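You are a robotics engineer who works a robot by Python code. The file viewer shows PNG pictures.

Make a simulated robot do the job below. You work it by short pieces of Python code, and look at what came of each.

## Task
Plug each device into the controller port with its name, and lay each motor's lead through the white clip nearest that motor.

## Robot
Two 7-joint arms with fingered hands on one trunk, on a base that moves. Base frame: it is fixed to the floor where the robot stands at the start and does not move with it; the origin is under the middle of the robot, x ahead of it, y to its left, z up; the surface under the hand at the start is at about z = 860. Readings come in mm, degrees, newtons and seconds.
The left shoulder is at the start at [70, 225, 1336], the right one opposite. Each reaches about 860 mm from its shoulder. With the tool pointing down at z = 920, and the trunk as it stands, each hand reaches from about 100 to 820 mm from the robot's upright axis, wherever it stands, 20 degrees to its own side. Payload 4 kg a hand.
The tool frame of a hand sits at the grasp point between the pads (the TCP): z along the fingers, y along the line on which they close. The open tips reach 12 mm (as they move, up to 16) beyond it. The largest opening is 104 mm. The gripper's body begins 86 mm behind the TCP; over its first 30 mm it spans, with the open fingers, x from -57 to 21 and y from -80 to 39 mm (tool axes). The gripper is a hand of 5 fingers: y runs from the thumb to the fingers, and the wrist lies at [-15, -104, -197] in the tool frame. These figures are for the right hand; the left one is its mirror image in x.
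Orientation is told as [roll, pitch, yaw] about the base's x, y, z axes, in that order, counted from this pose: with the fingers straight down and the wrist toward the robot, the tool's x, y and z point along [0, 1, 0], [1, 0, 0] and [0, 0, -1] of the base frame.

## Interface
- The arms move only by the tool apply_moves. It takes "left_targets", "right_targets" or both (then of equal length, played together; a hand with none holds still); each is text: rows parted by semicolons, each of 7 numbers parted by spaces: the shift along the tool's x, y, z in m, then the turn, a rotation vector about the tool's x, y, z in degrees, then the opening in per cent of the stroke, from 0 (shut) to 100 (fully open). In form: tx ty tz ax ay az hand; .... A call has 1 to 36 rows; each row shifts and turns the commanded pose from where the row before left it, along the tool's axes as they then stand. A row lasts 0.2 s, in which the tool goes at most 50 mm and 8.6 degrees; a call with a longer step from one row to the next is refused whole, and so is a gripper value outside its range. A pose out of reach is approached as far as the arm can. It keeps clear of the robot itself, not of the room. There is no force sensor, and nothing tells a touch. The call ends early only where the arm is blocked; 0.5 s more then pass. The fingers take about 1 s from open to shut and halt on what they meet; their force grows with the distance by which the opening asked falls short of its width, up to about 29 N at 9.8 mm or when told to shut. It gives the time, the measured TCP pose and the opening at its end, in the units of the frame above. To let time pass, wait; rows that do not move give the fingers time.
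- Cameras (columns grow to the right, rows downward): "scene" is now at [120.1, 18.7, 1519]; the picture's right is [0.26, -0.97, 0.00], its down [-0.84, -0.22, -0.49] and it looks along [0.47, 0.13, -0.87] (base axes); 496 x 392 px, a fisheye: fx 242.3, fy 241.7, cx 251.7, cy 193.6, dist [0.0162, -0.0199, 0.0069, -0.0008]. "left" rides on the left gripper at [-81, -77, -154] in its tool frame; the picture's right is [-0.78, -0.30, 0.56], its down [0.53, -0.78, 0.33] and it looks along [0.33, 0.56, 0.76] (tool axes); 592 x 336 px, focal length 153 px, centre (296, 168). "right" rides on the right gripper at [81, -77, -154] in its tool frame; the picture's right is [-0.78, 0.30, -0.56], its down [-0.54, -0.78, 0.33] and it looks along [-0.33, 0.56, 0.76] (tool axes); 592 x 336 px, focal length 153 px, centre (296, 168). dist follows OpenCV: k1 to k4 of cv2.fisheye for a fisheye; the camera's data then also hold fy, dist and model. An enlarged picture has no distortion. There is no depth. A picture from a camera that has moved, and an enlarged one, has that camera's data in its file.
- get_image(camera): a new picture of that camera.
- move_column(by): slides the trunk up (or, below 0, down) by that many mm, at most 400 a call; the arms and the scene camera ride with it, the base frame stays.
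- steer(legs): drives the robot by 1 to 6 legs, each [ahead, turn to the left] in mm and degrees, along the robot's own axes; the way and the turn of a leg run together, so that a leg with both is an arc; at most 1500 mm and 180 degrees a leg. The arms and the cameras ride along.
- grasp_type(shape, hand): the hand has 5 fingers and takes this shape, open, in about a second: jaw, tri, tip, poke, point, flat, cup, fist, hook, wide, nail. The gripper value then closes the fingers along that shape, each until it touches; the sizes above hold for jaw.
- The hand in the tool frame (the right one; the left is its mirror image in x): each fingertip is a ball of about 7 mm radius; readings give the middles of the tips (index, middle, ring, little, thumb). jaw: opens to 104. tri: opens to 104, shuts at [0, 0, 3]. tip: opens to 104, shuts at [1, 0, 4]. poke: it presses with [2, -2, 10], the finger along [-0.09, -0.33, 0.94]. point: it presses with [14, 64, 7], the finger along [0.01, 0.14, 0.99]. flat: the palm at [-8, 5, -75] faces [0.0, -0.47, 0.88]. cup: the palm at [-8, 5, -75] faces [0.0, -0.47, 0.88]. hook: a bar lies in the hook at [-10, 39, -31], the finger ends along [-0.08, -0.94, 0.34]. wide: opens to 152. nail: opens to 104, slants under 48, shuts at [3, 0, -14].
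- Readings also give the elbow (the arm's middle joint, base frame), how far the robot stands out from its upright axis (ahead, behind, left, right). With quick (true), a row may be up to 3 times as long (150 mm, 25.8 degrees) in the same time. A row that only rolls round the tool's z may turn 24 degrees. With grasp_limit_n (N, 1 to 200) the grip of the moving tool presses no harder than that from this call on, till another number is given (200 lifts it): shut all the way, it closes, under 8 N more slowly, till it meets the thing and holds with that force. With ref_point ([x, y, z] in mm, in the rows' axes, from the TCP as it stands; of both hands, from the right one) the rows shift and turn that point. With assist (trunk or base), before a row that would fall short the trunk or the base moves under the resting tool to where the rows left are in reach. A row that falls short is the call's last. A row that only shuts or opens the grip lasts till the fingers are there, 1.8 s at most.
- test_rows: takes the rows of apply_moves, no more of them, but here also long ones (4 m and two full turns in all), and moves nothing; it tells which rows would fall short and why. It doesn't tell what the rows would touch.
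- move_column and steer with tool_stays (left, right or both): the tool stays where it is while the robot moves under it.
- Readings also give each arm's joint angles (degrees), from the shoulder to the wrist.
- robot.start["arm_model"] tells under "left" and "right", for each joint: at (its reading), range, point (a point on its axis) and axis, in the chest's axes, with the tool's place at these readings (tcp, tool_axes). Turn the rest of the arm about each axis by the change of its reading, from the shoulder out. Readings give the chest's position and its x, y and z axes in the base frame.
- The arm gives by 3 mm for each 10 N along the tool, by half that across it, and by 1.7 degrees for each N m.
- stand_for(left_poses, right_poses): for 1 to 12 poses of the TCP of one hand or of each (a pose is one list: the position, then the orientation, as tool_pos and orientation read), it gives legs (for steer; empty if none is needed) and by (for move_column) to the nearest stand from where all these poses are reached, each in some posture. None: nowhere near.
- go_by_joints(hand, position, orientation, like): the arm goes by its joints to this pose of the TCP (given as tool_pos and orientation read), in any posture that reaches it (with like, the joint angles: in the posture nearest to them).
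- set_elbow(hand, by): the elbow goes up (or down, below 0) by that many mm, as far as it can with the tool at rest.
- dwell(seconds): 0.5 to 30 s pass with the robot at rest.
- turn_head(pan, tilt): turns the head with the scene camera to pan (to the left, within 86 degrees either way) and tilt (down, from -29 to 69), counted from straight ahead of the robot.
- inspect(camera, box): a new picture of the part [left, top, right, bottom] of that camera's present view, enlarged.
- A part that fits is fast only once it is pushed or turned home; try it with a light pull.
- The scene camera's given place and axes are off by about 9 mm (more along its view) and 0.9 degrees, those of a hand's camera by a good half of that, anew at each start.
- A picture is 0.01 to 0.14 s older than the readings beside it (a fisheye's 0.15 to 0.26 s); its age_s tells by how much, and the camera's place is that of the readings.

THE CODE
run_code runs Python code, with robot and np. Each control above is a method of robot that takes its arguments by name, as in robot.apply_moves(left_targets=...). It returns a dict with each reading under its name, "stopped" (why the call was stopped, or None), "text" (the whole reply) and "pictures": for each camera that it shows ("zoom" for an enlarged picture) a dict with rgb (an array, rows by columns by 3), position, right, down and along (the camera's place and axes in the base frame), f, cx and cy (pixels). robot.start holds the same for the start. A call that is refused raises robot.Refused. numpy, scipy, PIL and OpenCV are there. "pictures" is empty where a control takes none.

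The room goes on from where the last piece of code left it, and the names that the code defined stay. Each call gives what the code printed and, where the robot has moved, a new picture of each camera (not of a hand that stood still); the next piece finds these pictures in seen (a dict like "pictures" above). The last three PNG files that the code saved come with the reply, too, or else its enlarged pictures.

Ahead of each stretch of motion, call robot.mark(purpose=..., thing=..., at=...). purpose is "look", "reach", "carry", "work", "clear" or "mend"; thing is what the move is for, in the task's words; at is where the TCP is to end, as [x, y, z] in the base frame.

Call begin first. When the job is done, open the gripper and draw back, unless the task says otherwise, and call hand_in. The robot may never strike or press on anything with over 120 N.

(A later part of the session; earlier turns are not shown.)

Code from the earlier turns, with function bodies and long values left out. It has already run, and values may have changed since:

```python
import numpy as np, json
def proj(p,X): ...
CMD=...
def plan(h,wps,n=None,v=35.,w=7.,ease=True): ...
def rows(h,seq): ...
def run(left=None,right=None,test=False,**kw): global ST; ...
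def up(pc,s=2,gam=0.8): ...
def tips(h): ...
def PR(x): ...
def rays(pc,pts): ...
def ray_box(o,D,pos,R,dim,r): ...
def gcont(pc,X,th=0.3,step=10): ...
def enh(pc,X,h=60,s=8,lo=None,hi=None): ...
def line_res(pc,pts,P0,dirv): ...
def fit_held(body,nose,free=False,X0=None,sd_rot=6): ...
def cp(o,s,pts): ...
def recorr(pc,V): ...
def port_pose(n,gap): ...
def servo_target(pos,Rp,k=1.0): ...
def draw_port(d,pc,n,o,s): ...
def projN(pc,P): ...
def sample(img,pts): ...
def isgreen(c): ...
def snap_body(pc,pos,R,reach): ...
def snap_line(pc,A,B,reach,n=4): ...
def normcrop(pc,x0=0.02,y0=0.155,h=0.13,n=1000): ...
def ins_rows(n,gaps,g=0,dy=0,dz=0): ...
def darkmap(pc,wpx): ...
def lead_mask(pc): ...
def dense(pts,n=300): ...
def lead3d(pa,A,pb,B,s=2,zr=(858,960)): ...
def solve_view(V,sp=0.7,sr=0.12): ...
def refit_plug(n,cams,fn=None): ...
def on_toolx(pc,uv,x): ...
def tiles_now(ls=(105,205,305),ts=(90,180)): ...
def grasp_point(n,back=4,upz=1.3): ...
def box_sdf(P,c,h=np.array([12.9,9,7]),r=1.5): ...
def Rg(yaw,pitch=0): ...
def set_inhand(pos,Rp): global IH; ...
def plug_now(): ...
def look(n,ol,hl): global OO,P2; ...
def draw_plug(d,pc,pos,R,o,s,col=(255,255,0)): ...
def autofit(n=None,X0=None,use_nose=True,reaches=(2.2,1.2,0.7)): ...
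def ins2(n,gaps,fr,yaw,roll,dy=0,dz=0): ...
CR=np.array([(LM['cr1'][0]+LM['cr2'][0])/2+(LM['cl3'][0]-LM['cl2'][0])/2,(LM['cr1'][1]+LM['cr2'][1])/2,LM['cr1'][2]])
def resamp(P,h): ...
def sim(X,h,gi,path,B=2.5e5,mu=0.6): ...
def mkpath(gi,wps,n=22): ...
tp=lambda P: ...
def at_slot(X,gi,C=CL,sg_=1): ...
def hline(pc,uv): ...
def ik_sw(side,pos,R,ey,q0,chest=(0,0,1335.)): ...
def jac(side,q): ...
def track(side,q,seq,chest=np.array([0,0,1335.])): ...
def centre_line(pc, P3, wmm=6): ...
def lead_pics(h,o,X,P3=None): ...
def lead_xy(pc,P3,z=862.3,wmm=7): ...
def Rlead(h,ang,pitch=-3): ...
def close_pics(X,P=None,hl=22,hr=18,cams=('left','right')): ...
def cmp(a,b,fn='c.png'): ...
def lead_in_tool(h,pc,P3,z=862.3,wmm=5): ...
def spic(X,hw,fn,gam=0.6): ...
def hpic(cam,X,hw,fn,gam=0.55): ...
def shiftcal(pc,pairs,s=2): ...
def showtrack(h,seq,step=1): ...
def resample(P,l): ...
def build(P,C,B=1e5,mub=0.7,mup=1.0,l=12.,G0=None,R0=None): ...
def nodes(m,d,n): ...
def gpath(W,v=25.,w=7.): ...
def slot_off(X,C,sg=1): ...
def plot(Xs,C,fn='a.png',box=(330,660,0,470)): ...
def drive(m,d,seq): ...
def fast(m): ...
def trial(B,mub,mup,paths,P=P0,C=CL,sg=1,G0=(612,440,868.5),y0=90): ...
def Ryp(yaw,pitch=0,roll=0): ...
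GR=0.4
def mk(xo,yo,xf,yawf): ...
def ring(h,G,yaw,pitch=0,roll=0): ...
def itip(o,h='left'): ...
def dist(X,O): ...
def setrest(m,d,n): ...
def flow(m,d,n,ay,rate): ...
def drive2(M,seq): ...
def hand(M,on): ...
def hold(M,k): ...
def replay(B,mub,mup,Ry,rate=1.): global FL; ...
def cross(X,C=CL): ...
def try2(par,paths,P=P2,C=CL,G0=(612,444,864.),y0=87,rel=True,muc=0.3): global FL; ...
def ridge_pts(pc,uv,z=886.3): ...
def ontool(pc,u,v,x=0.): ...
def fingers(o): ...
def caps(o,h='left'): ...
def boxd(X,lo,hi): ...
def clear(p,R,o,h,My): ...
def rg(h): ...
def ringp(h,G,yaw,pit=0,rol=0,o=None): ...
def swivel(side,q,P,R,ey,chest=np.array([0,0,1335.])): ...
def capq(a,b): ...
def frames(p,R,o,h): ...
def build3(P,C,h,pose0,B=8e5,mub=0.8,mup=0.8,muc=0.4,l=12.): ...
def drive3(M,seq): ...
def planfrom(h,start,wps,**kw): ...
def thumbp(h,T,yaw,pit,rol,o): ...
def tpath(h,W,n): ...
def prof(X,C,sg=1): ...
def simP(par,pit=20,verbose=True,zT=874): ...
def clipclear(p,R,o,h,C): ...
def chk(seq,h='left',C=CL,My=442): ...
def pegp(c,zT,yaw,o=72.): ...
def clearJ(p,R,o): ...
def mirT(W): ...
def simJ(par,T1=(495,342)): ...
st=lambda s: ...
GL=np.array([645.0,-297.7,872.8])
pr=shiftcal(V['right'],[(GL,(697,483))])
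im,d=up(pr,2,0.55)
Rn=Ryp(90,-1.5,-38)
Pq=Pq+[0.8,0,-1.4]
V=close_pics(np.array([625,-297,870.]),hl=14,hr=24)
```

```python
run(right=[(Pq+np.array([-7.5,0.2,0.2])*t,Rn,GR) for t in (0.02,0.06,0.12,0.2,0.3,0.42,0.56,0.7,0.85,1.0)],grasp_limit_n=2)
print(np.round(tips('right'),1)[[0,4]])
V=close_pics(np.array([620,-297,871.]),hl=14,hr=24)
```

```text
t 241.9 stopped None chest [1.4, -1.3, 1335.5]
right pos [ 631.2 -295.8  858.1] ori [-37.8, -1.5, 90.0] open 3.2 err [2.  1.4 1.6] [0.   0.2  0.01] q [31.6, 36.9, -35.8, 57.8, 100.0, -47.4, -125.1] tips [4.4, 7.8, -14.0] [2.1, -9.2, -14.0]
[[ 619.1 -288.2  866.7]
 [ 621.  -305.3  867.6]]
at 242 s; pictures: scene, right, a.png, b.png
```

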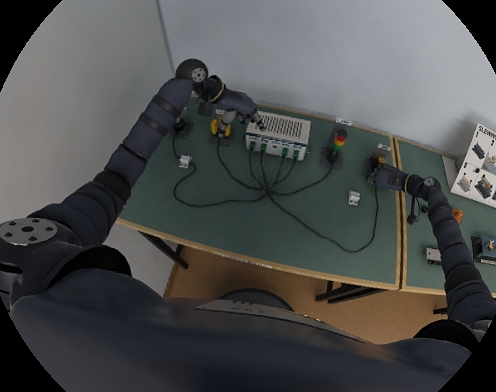

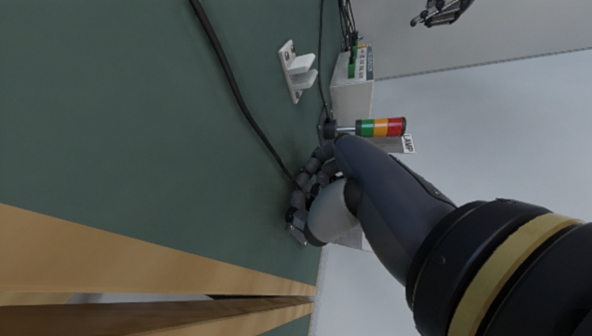

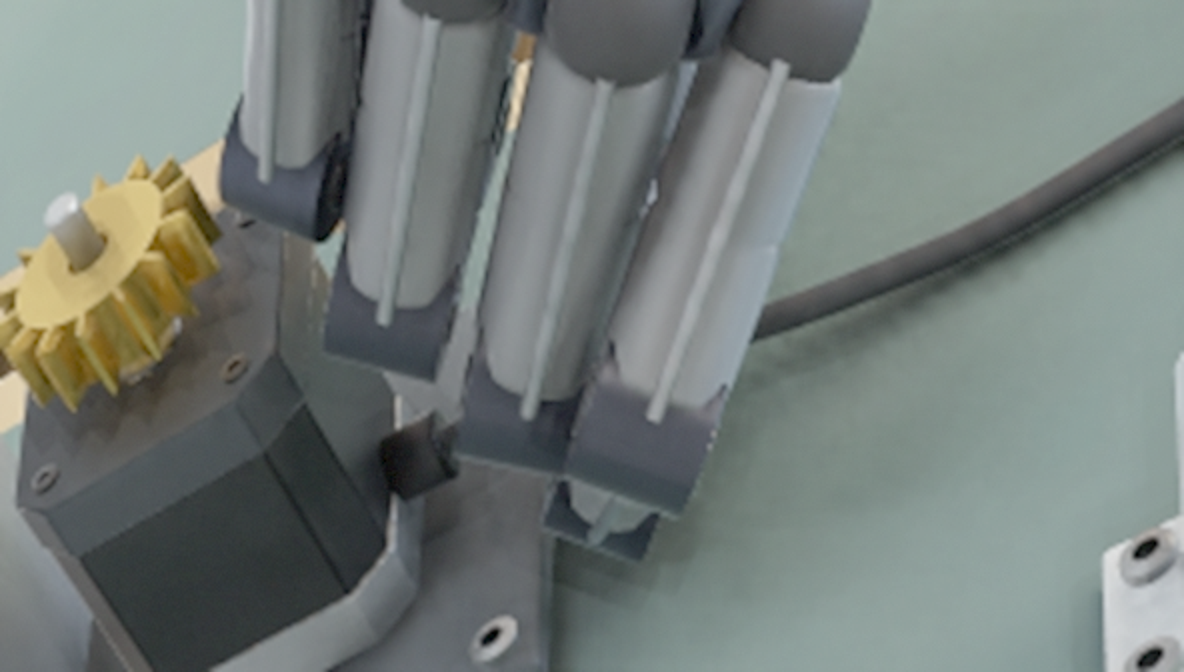

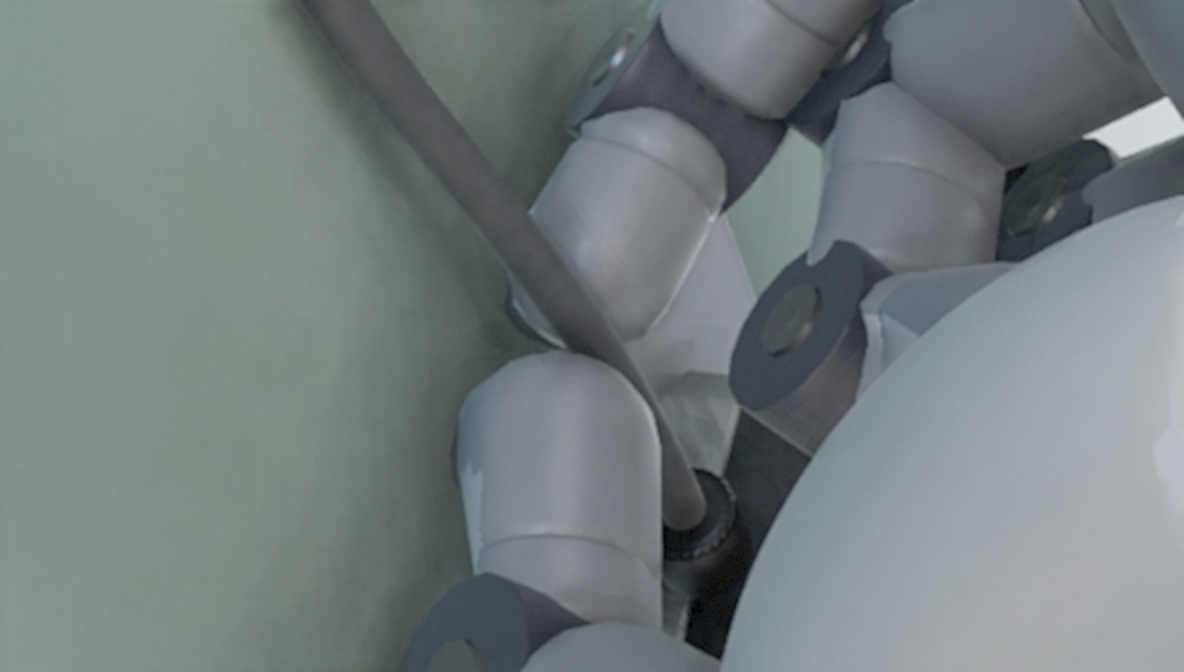

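```python
p0=CMD['right'][0].copy()
run(right=[(p0+np.array([6.5,-0.6,0.7])*t,Rn,GR) for t in (0.1,0.25,0.42,0.6,0.78,0.92,1.0,1.0)],grasp_limit_n=2)
print(np.round(tips('right'),1)[[0,4]])
V=close_pics(np.array([622,-297,871.]),hl=14,hr=24)
```

```text
t 243.6 stopped None chest [-0.8, 0.8, 1334.8]
right pos [ 633.2 -296.7  858.2] ori [-37.6, -1.4, 90.1] open 4.0 err [-2.5  1.1  1. ] [-0.1   0.4   0.11] q [32.8, 36.9, -37.6, 56.6, 101.3, -47.3, -125.7] tips [4.4, 8.3, -15.0] [3.9, -8.0, -16.5]
[[ 620.5 -288.6  867.6]
 [ 620.1 -305.   868.7]]
at 244 s; pictures: scene, a.png, b.png
```

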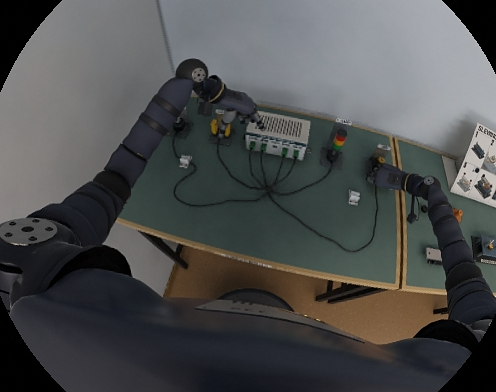

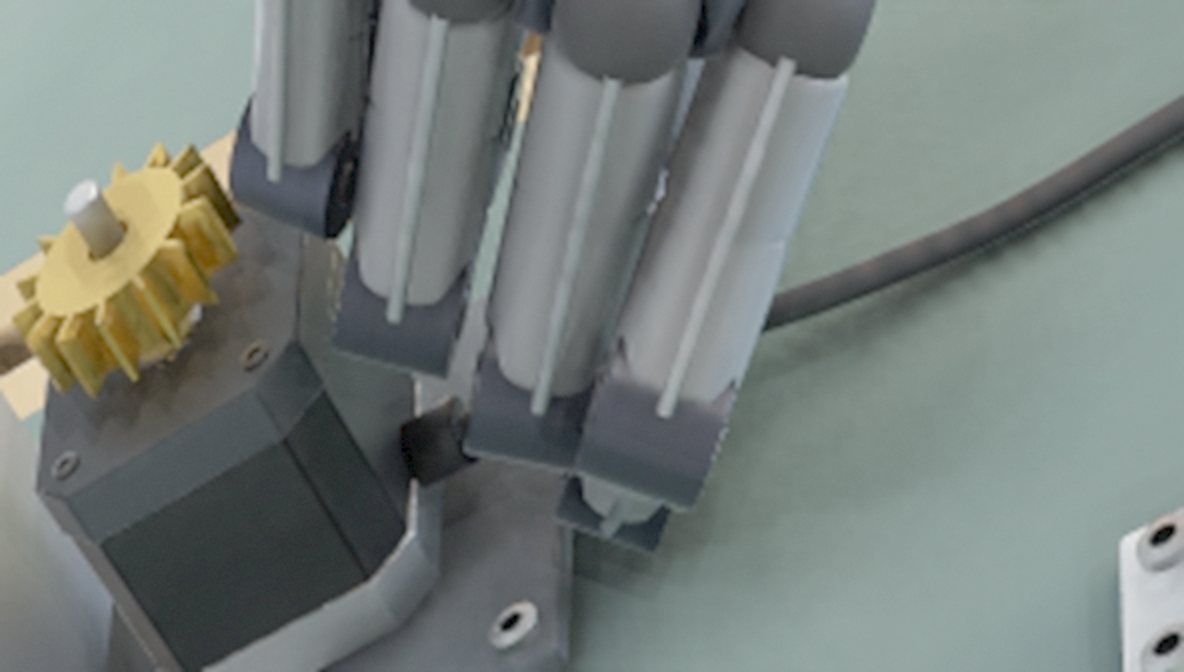

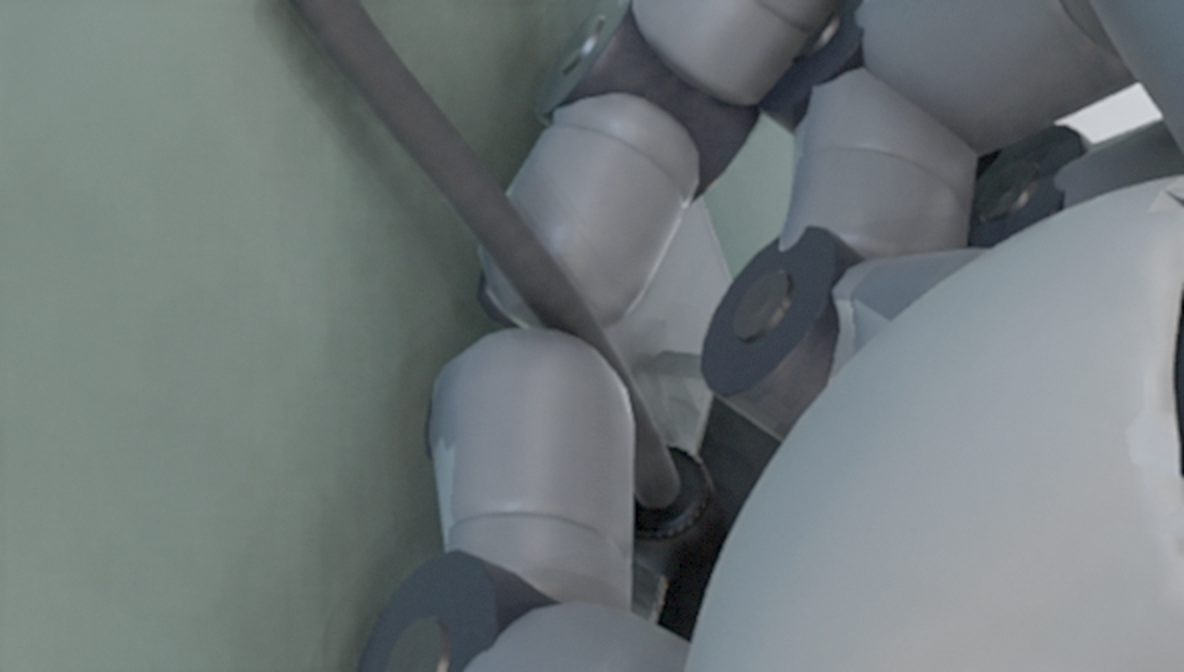

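```python
p0=CMD['right'][0].copy()
run(right=[(p0+np.array([5.0,-0.4,0.3])*t,Rn,GR) for t in (0.2,0.45,0.7,0.9,1.0,1.0)],grasp_limit_n=2)
print(np.round(tips('right'),1)[[0,4]])
V=close_pics(np.array([622,-297,871.]),hl=14,hr=24)
```

```text
t 245.1 stopped None chest [-0.4, 0.7, 1334.8]
right pos [ 637.8 -297.5  858.6] ori [-37.6, -1.4, 90.2] open 4.1 err [-2.9  0.7  1.1] [-0.1   0.4   0.21] q [33.8, 36.2, -37.5, 54.9, 101.4, -47.9, -126.4] tips [4.4, 8.3, -15.0] [3.9, -8.0, -16.5]
[[ 625.1 -289.5  868. ]
 [ 624.7 -305.8  869.1]]
at 245 s; pictures: scene, right, a.png, b.png
```

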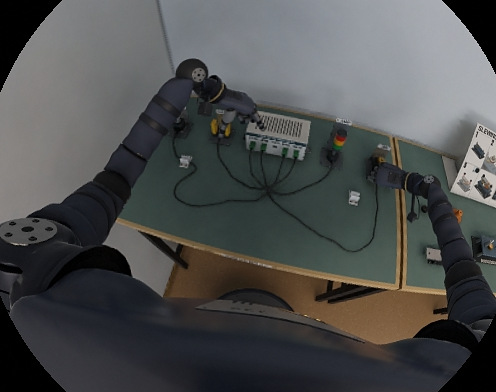

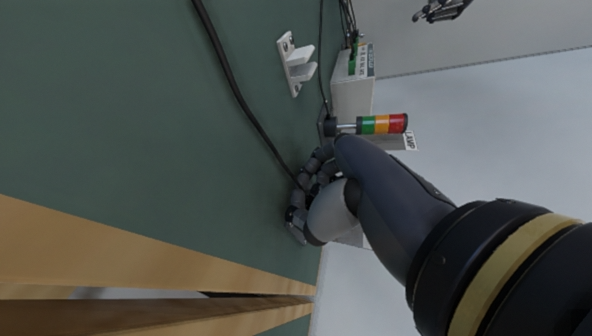

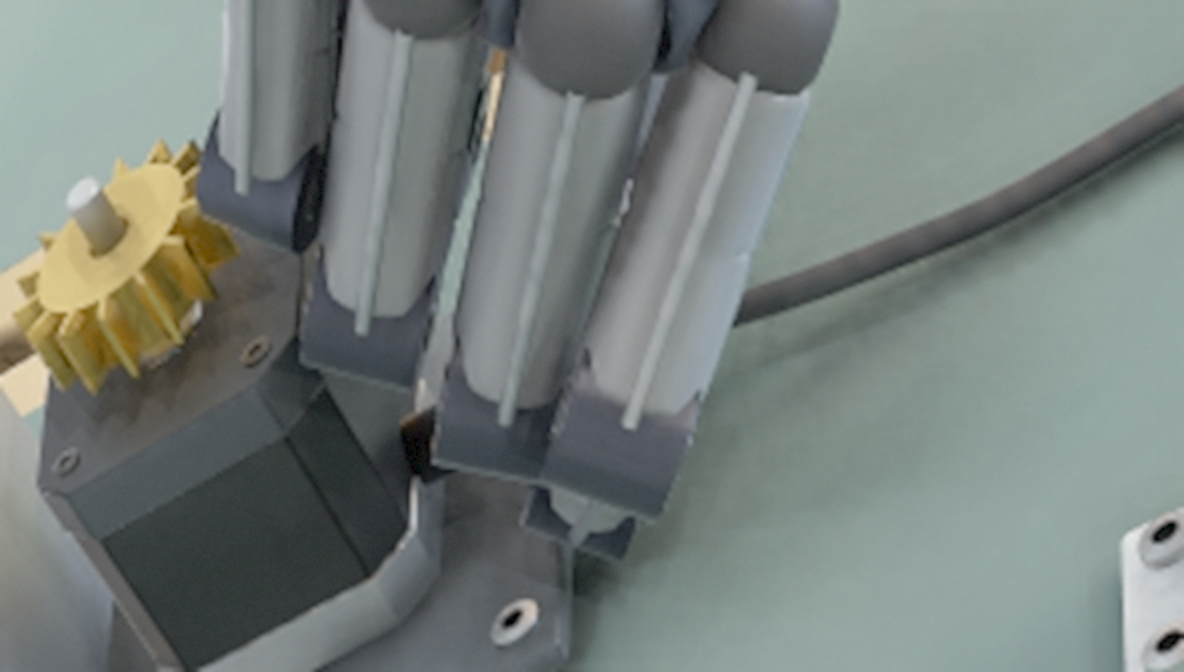

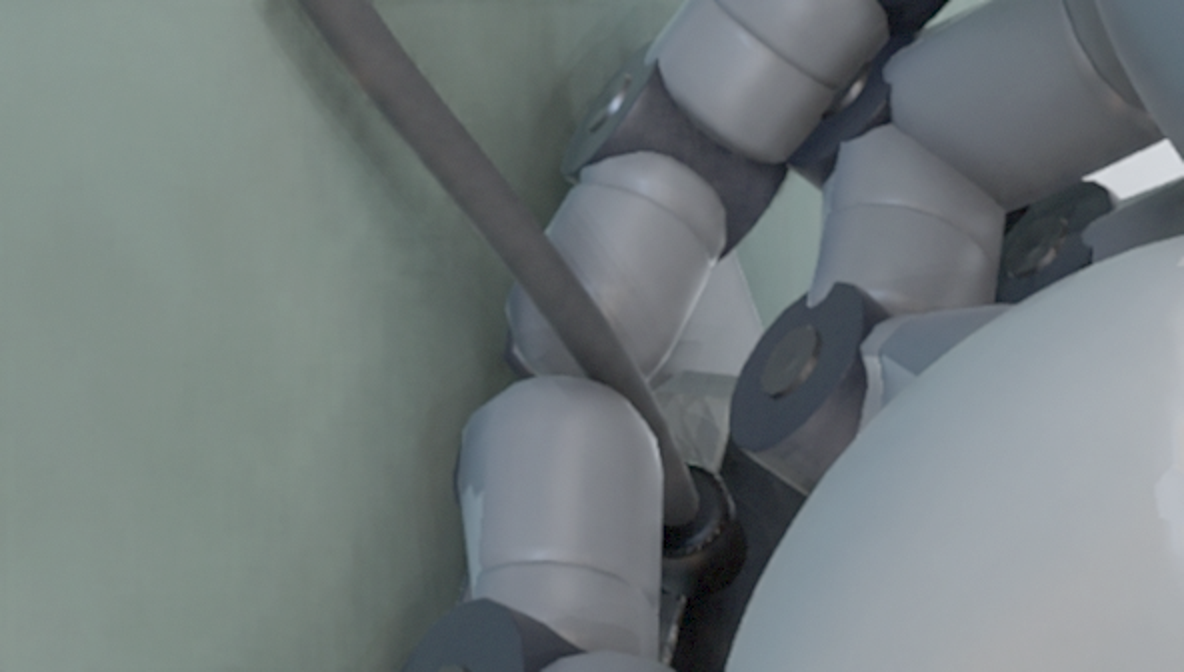

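```python
p0=CMD['right'][0].copy()
run(right=[(p0+np.array([-14.0,0,0.3])*t,Rn,GR) for t in (0.2,0.36,0.5,0.62,0.74,0.85,0.94,1.0)],grasp_limit_n=2)
print(np.round(tips('right'),1)[[0,4]])
V=close_pics(np.array([618,-297,871.]),hl=14,hr=24)
```

```text
t 247.1 stopped None chest [1.0, 1.0, 1335.2]
right pos [ 628.9 -298.6  858.9] ori [-37.8, -1.4, 90.0] open 2.6 err [ 2.2 -0.4  1.1] [-0.1   0.2   0.01] q [31.4, 38.0, -37.1, 59.0, 101.0, -46.6, -124.7] tips [3.9, 7.9, -13.9] [3.4, -8.0, -14.5]
[[ 617.3 -290.9  867.7]
 [ 617.3 -306.8  868.1]]
at 247 s; pictures: scene, right, a.png, b.png
```

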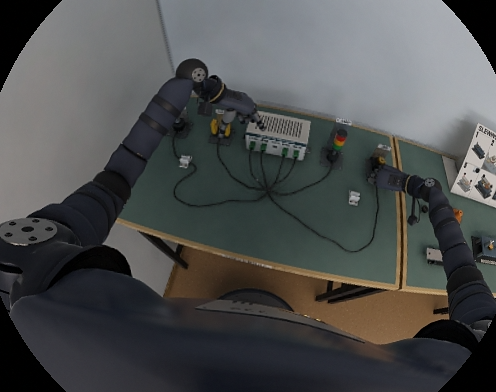

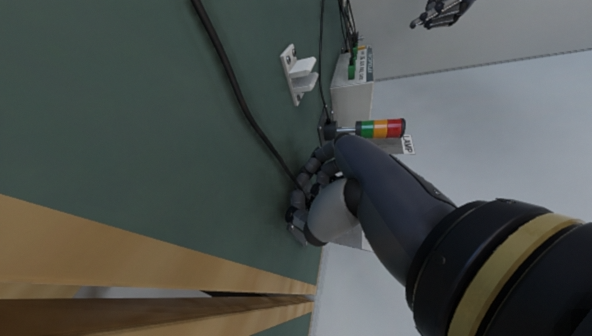

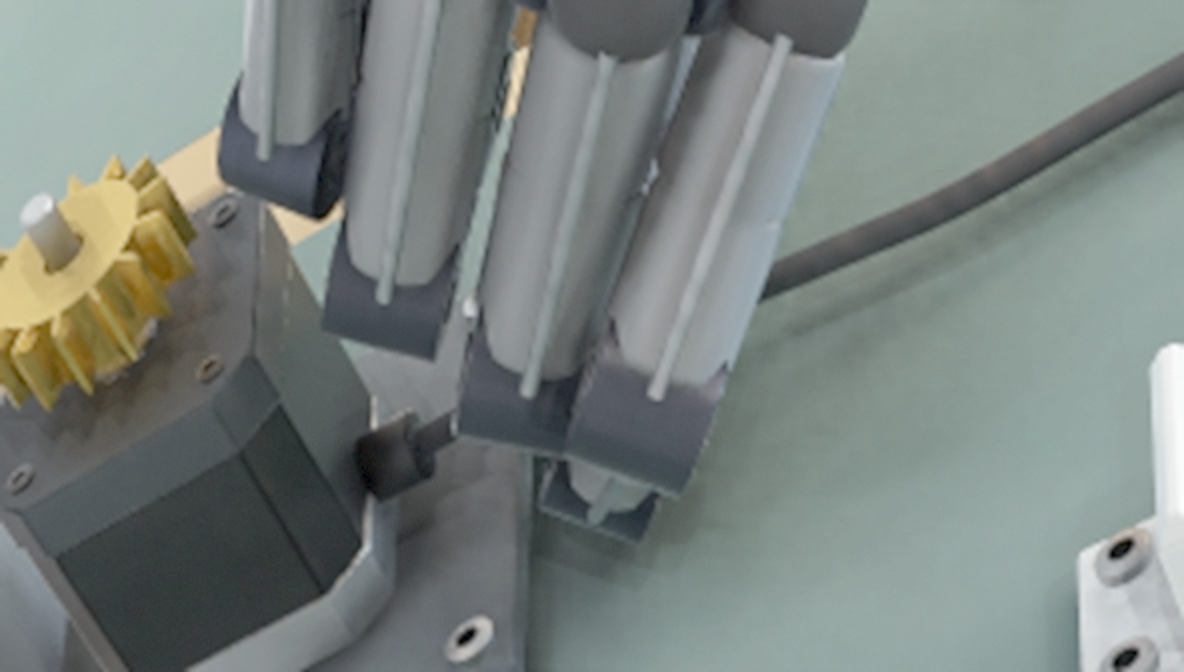

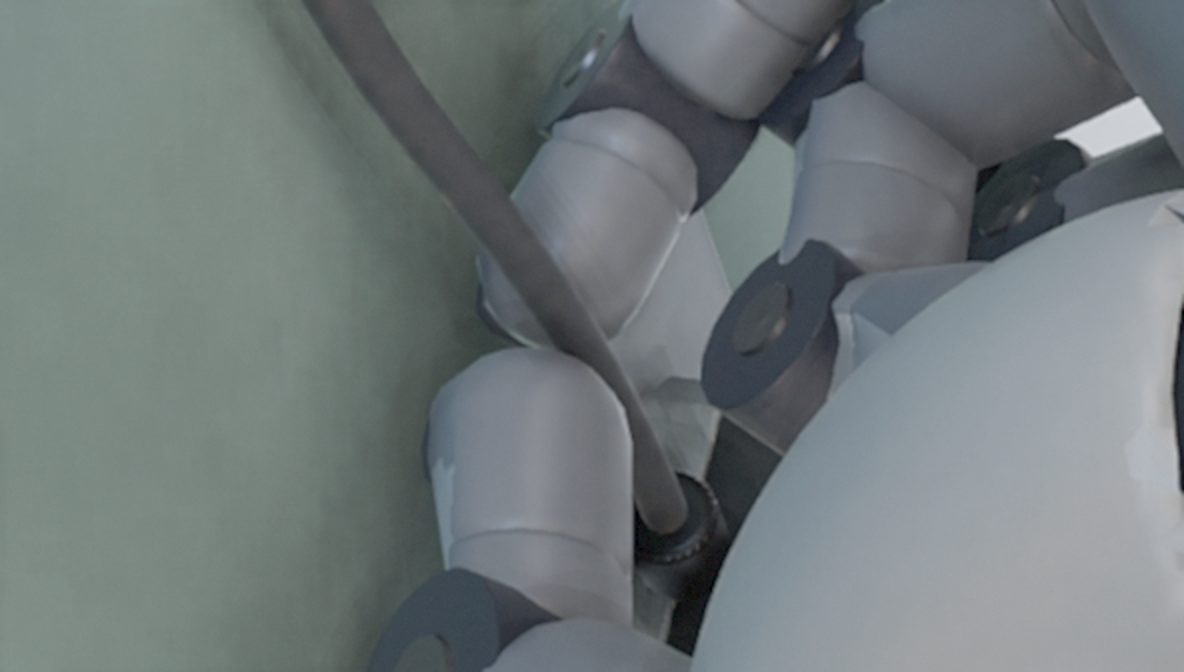

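```python
p0=CMD['right'][0].copy()
run(right=[(p0+np.array([12.5*t,0.4*t,1.3*min(1,3*t)]),Rn,GR) for t in (0.25,0.42,0.56,0.7,0.82,0.92,1.0,1.0)],grasp_limit_n=3)
print(np.round(tips('right'),1)[[0,4]])
V=close_pics(np.array([622,-297,872.]),hl=14,hr=24)
```

```text
t 248.7 stopped None chest [0.7, 0.8, 1335.2]
right pos [ 639.2 -298.2  859.6] ori [-37.8, -1.4, 90.1] open 1.8 err [ 0.  -0.4  0.5] [-0.1   0.2   0.11] q [33.5, 36.2, -37.0, 55.3, 101.0, -47.8, -126.3] tips [4.0, 7.1, -15.1] [3.2, -7.6, -15.9]
[[ 626.8 -291.4  869.3]
 [ 626.9 -306.1  870. ]]
at 249 s; pictures: scene, right, a.png, b.png
```

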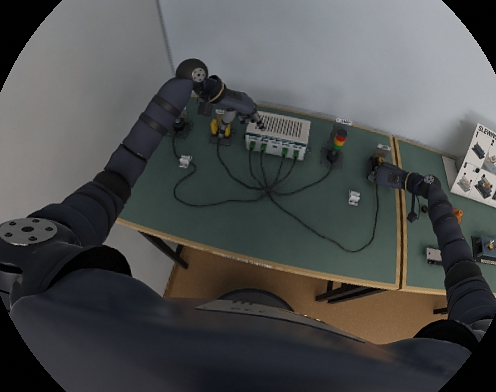

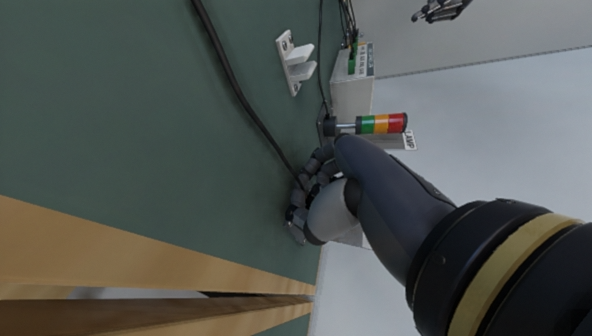

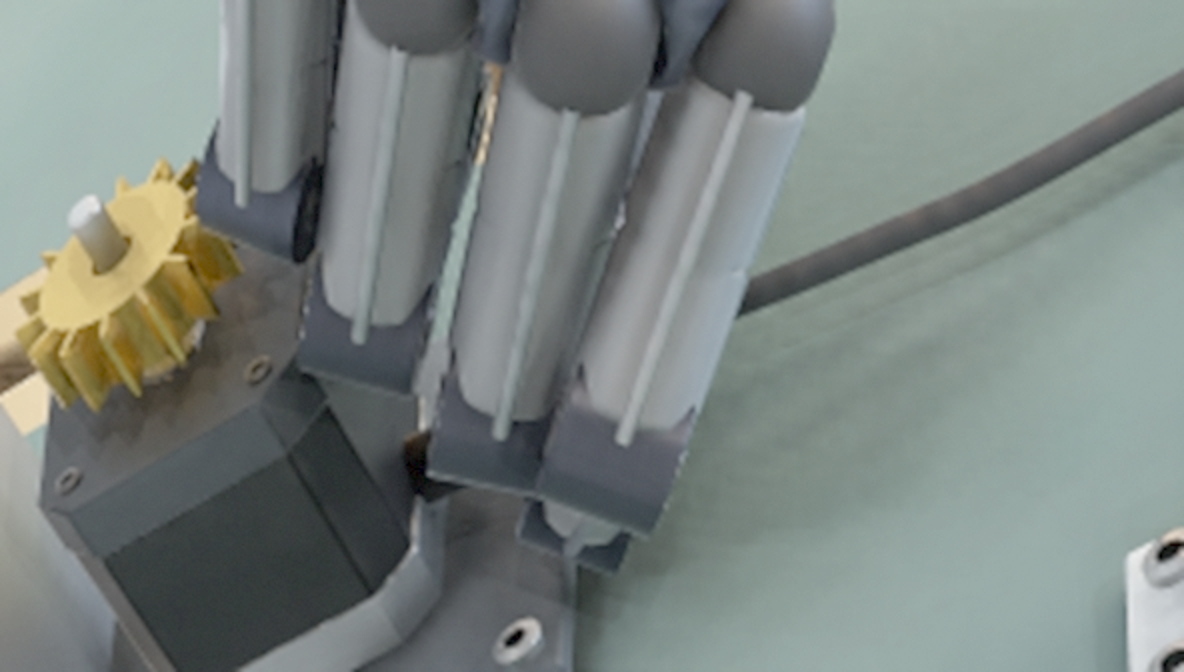

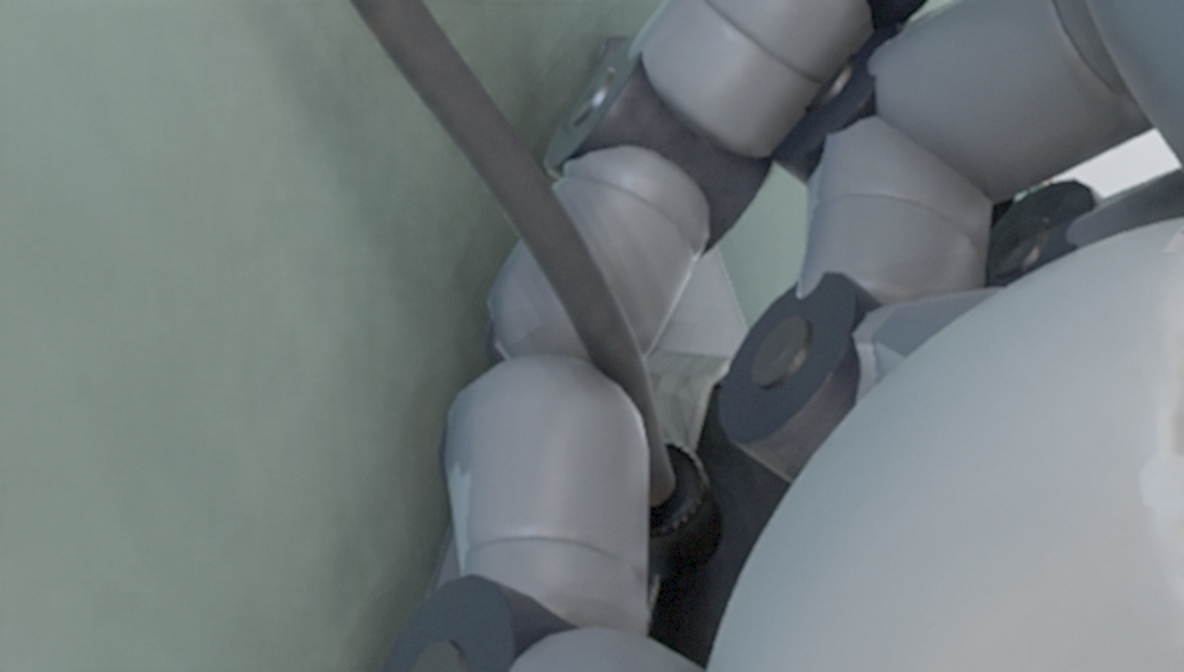

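```python
p0=CMD['right'][0].copy()
robot.mark(purpose="carry",thing="JIB motor's lead to the right white clip",at=[499,-199,900])
run(right=[(p0+np.array([-20*t,0,1.0*t]),Rn,GR) for t in (0.1,0.25,0.42,0.6,0.8,1.0)],grasp_limit_n=3)
print(np.round(tips('right'),1)[[0,4]])
V=close_pics(np.array([610,-297,872.]),hl=14,hr=24)
```

```text
t 250.3 stopped None chest [0.8, 0.7, 1335.2]
right pos [ 617.7 -299.4  858.4] ori [-37.7, -1.4, 90.0] open 0.0 err [-1.5 -1.6 -1.7] [-0.1   0.3   0.01] q [29.6, 39.2, -36.6, 61.9, 100.5, -46.0, -123.3] tips [4.1, 6.1, -13.8] [3.3, -6.3, -15.2]
[[ 606.  -293.5  867. ]
 [ 605.8 -305.9  868.3]]
at 250 s; pictures: scene, right, a.png, b.png
```

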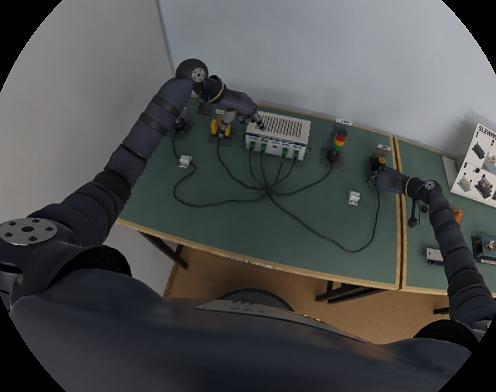

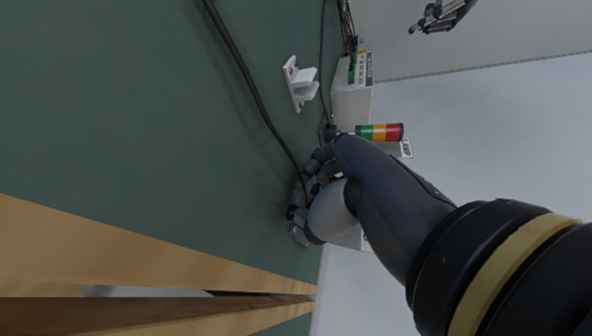

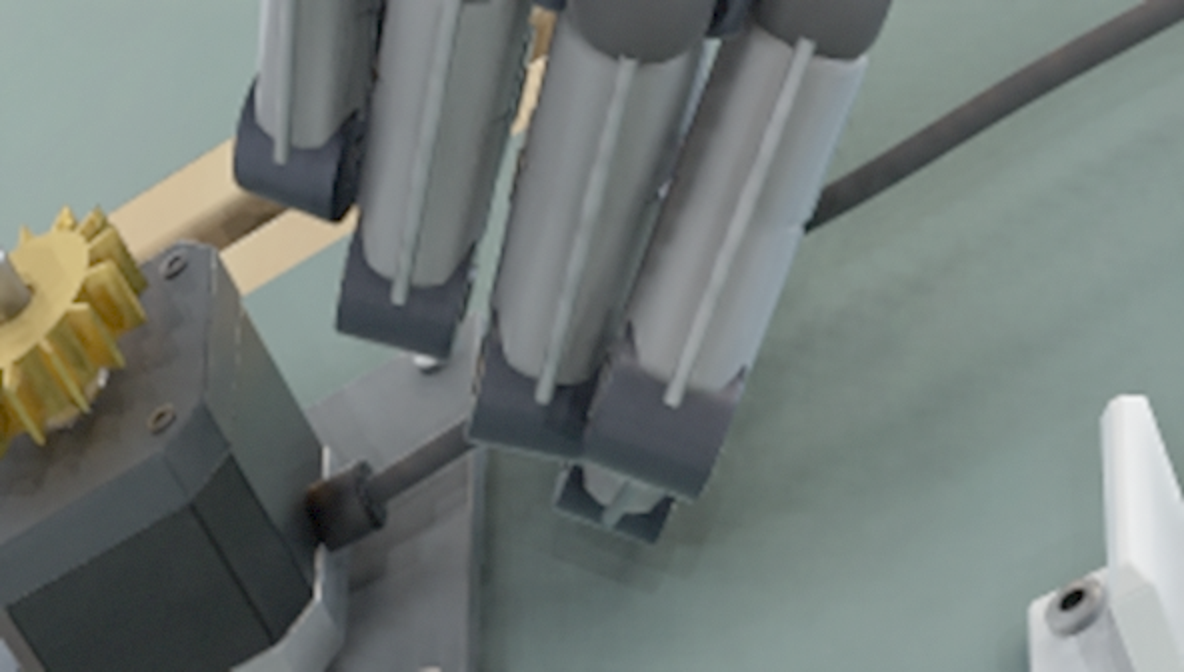

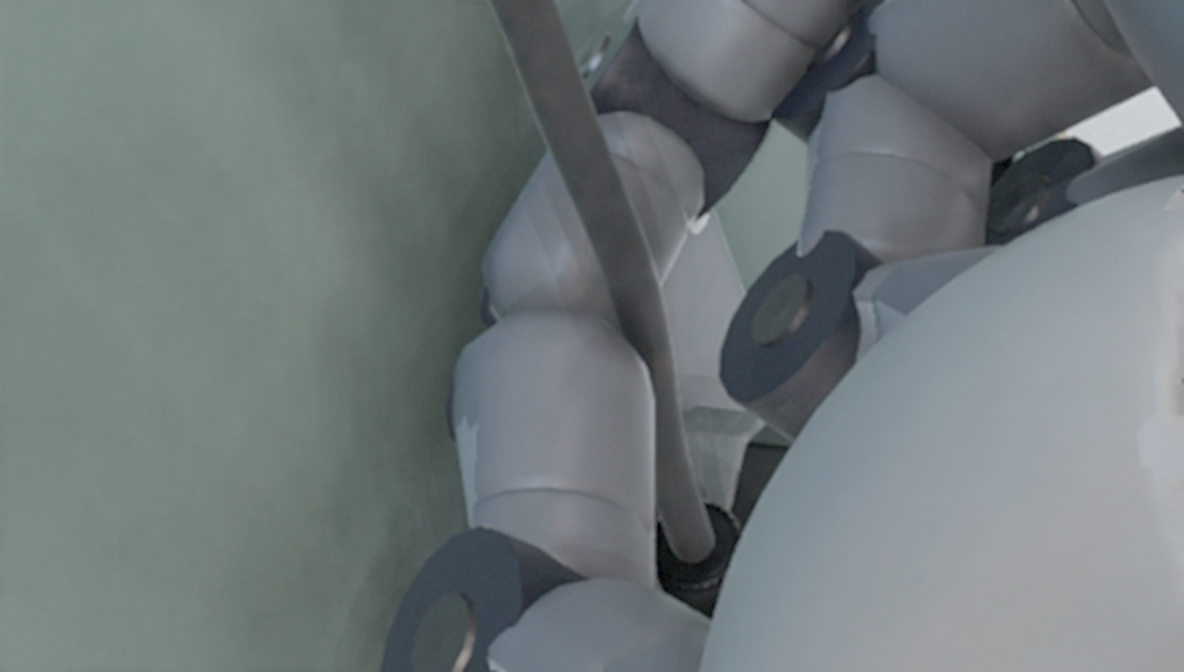

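```python
wps=[ringp('right',(578,-293,885),77,6,-32),ringp('right',(522,-260,902),56,13,-22),ringp('right',(498,-198,899),42,19,-12)]
seqR=[(a,b,GR) for a,b,c in plan('right',wps,v=19,w=6.5)]
o_=showtrack('right',seqR,4);chk(seqR,'right',CR,-297.8)
r_=robot.test_rows(right_targets=rows('right',seqR));print(r_['text'][:22])
if 'every row is in reach' in r_['text']:
    robot.mark(purpose="carry",thing="JIB motor's lead to the right white clip",at=[float(x) for x in seqR[-1][0]])
    run(right=seqR,grasp_limit_n=2);print(np.round(tips('right'),1)[[0,4]])
    V=close_pics(np.array([525,-208,888.]),hl=26,hr=45)
    ps=spic(np.array([525,-208,885.]),24,'c.png')
```

```text
0 [ 614. -298.  864.] [  29.   41.  -39.   67.   97.  -43. -115.] el [ 207. -434. 1119.] wr [ 503. -398. 1031.]
4 [ 576. -294.  881.] [ 28.  49. -46.  86.  64. -40. -64.] el [ 190. -463. 1140.] wr [ 470. -346. 1071.]
8 [ 525. -264.  892.] [ 25.  45. -44.  99.  40. -59. -25.] el [ 186. -450. 1123.] wr [ 444. -278. 1101.]
12 [ 501. -216.  890.] [ 27.  37. -44.  99.  35. -74.  -8.] el [ 207. -412. 1100.] wr [ 452. -221. 1108.]
13 [ 499. -205.  888.] [ 28.  35. -45.  99.  34. -76.  -6.] el [ 212. -403. 1095.] wr [ 455. -209. 1108.]
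bench [3.9, 8.2, 12.7, 16.8, 21.3, 25.9, 29.9, 32.4, 33.0, 33.0, 32.6, 31.8, 30.6, 29.2]
clip [40.8, 38.6, 36.4, 32.8, 28.2, 22.3, 18.8, 16.2, 12.8, 10.2, 10.0, 10.1, 10.9, 15.6]
every row is in reach

t 253.6 stopped None chest [0.7, -0.7, 1336.0]
right pos [ 500.8 -206.1  889.3] ori [-12.1, 19.1, 41.9] open 0.0 err [ 2.1 -0.7  0.8] [-0.14  0.01 -0.07] q [29.2, 35.8, -46.6, 98.6, 34.9, -75.8, -4.5] tips [4.1, 6.1, -13.8] [3.3, -6.3, -15.2]
[[ 503.6 -194.4  899.2]
 [ 495.5 -202.2  904.8]]
at 254 s; pictures: scene, right, a.png, b.png, c.png
```

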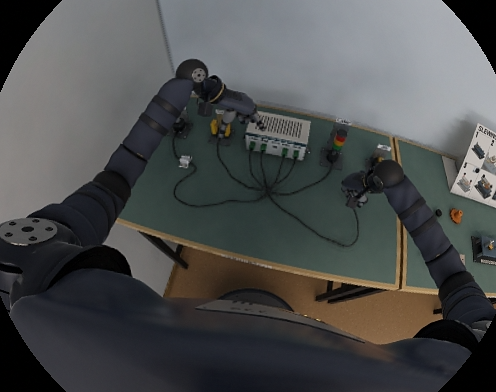

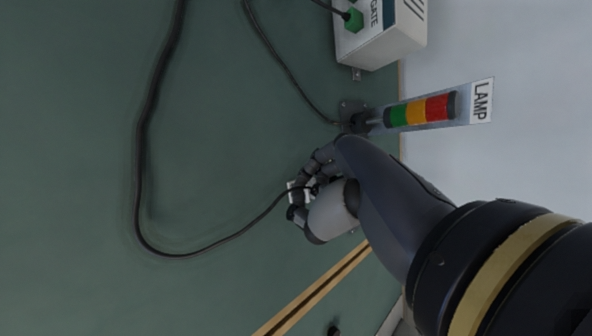

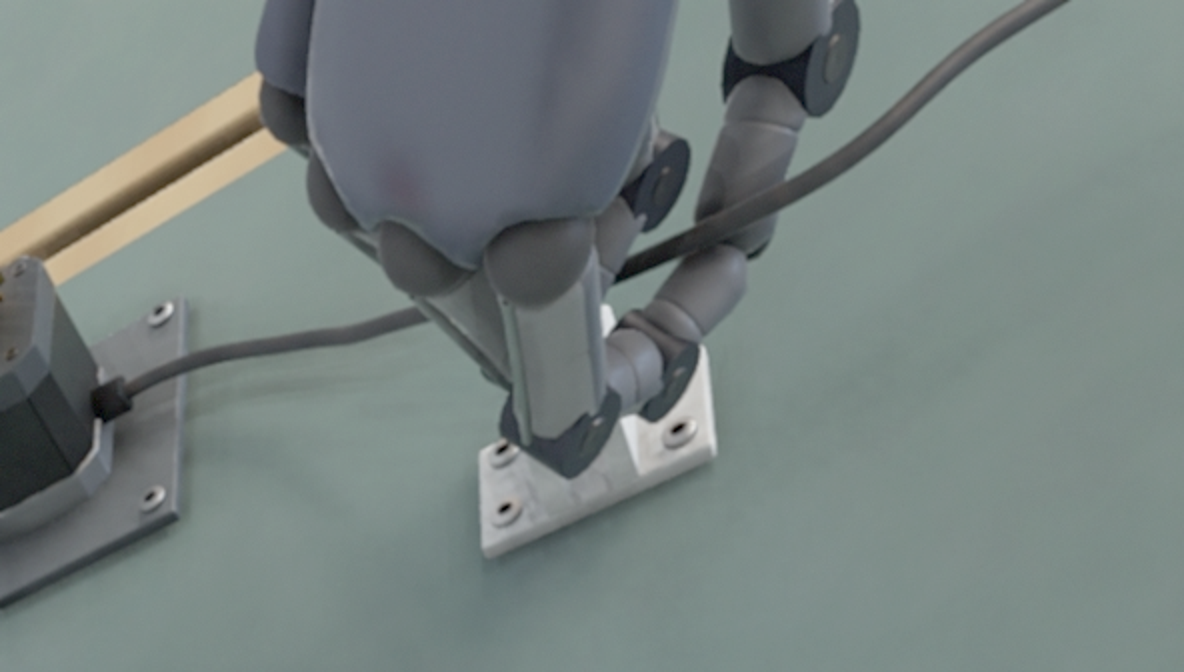

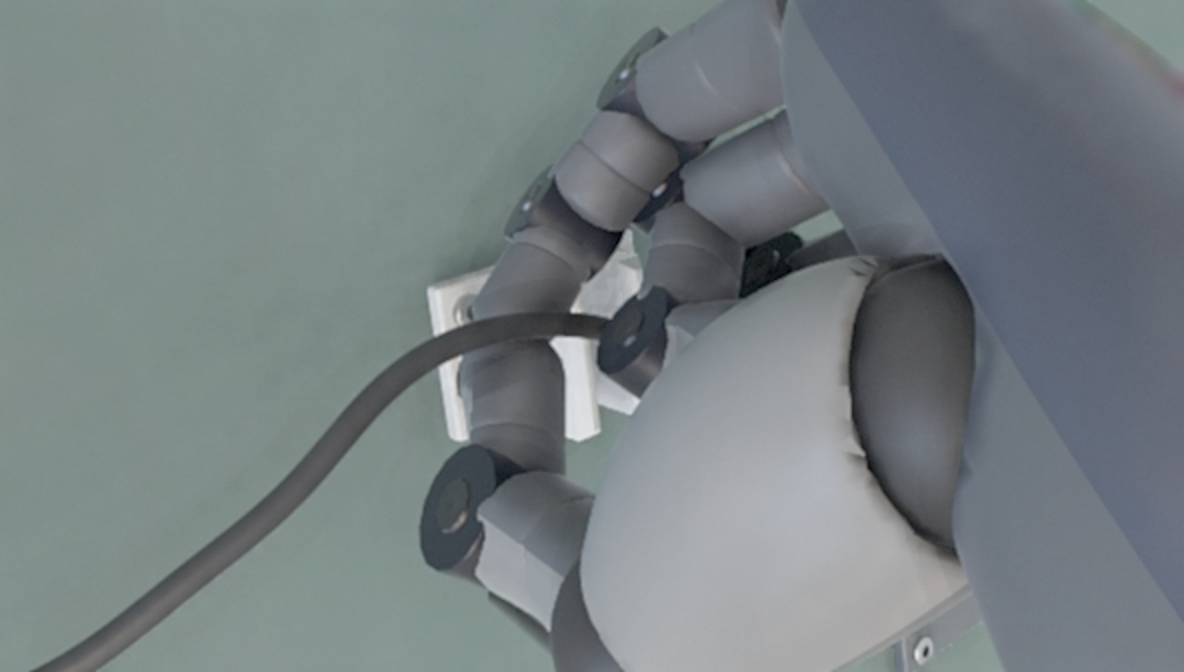

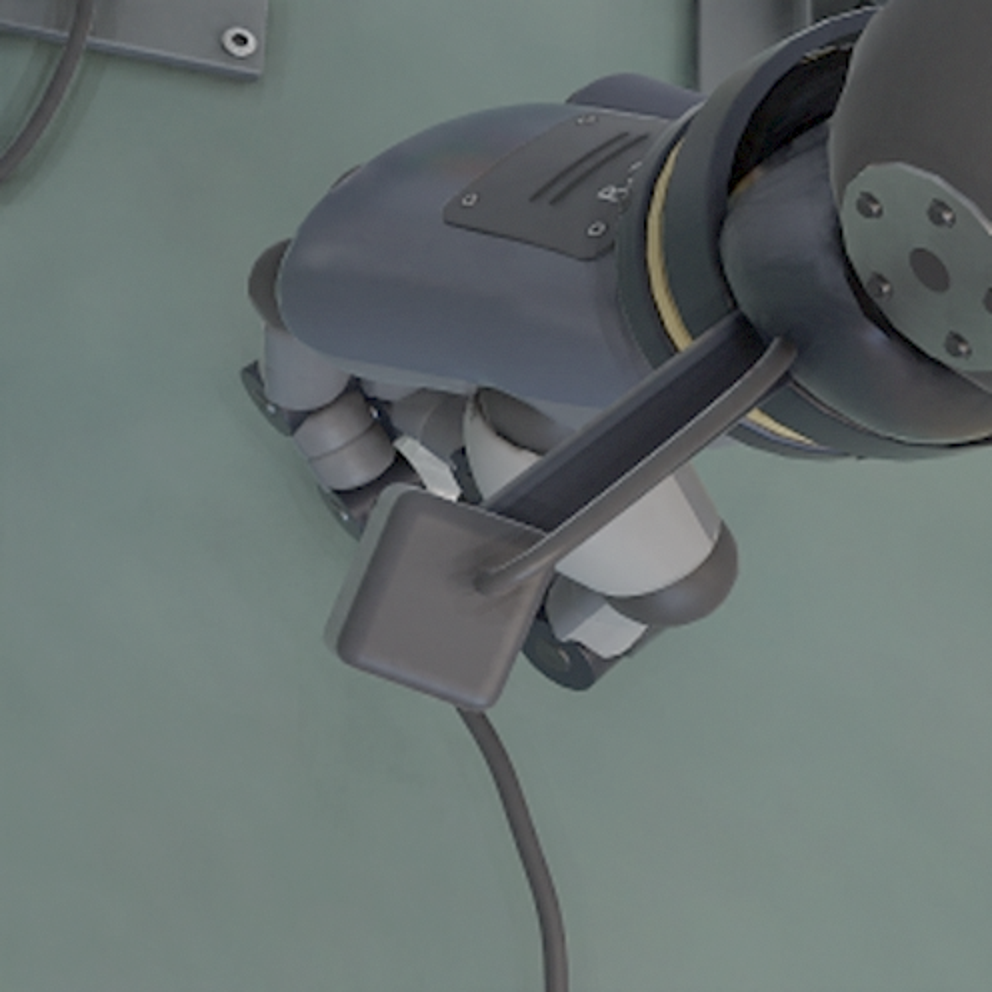

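```python
p,Rr,_=CMD['right'];T=p-[0,0,2.3]+Rr@caps(GR,'right')[3][0];print(T)
T1=(493.8,-199.8)
s1=tpath('right',[[*T,42,19,-12,GR],[*T1,887,40,17,-10,GR]],3)
s2=tpath('right',[[*T1,887,40,17,-10,GR],[*T1,879.5,38,11,-8,22],[*T1,875.5,36,5,-6,44]],5)
chk(s1+s2,'right',CR,-297.8)
robot.mark(purpose="carry",thing="JIB motor's lead onto the right white clip",at=[float(x) for x in s2[-1][0]])
run(right=[(a,b,GR) for a,b,c in s1]+s2,grasp_limit_n=10);print(np.round(tips('right'),1)[[0,4]])
V=close_pics(np.array([518,-205,882.]),hl=22,hr=40)
```

```text
[ 492.99939292 -202.39139814  901.81341273]
bench [24.4, 19.6, 14.8, 9.7, 5.8, 3.5, 2.2, 2.3]
clip [13.4, 12.2, 9.5, 7.2, 5.5, 4.3, 3.5, 4.3]
t 255.6 stopped None chest [0.6, -0.8, 1336.0]
right pos [ 517.  -184.8  861.6] ori [-6.0, 5.4, 36.2] open 45.1 err [-1.1  0.   1.2] [-0.24  0.32  0.2 ] q [21.9, 34.9, -41.4, 95.1, 34.5, -58.1, -0.6] tips [0.3, 30.1, -13.9] [0.9, -31.2, -14.3]
[[ 541.2 -164.9  872.5]
 [ 491.6 -200.4  878.6]]
at 256 s; pictures: scene, right, a.png, b.png
```

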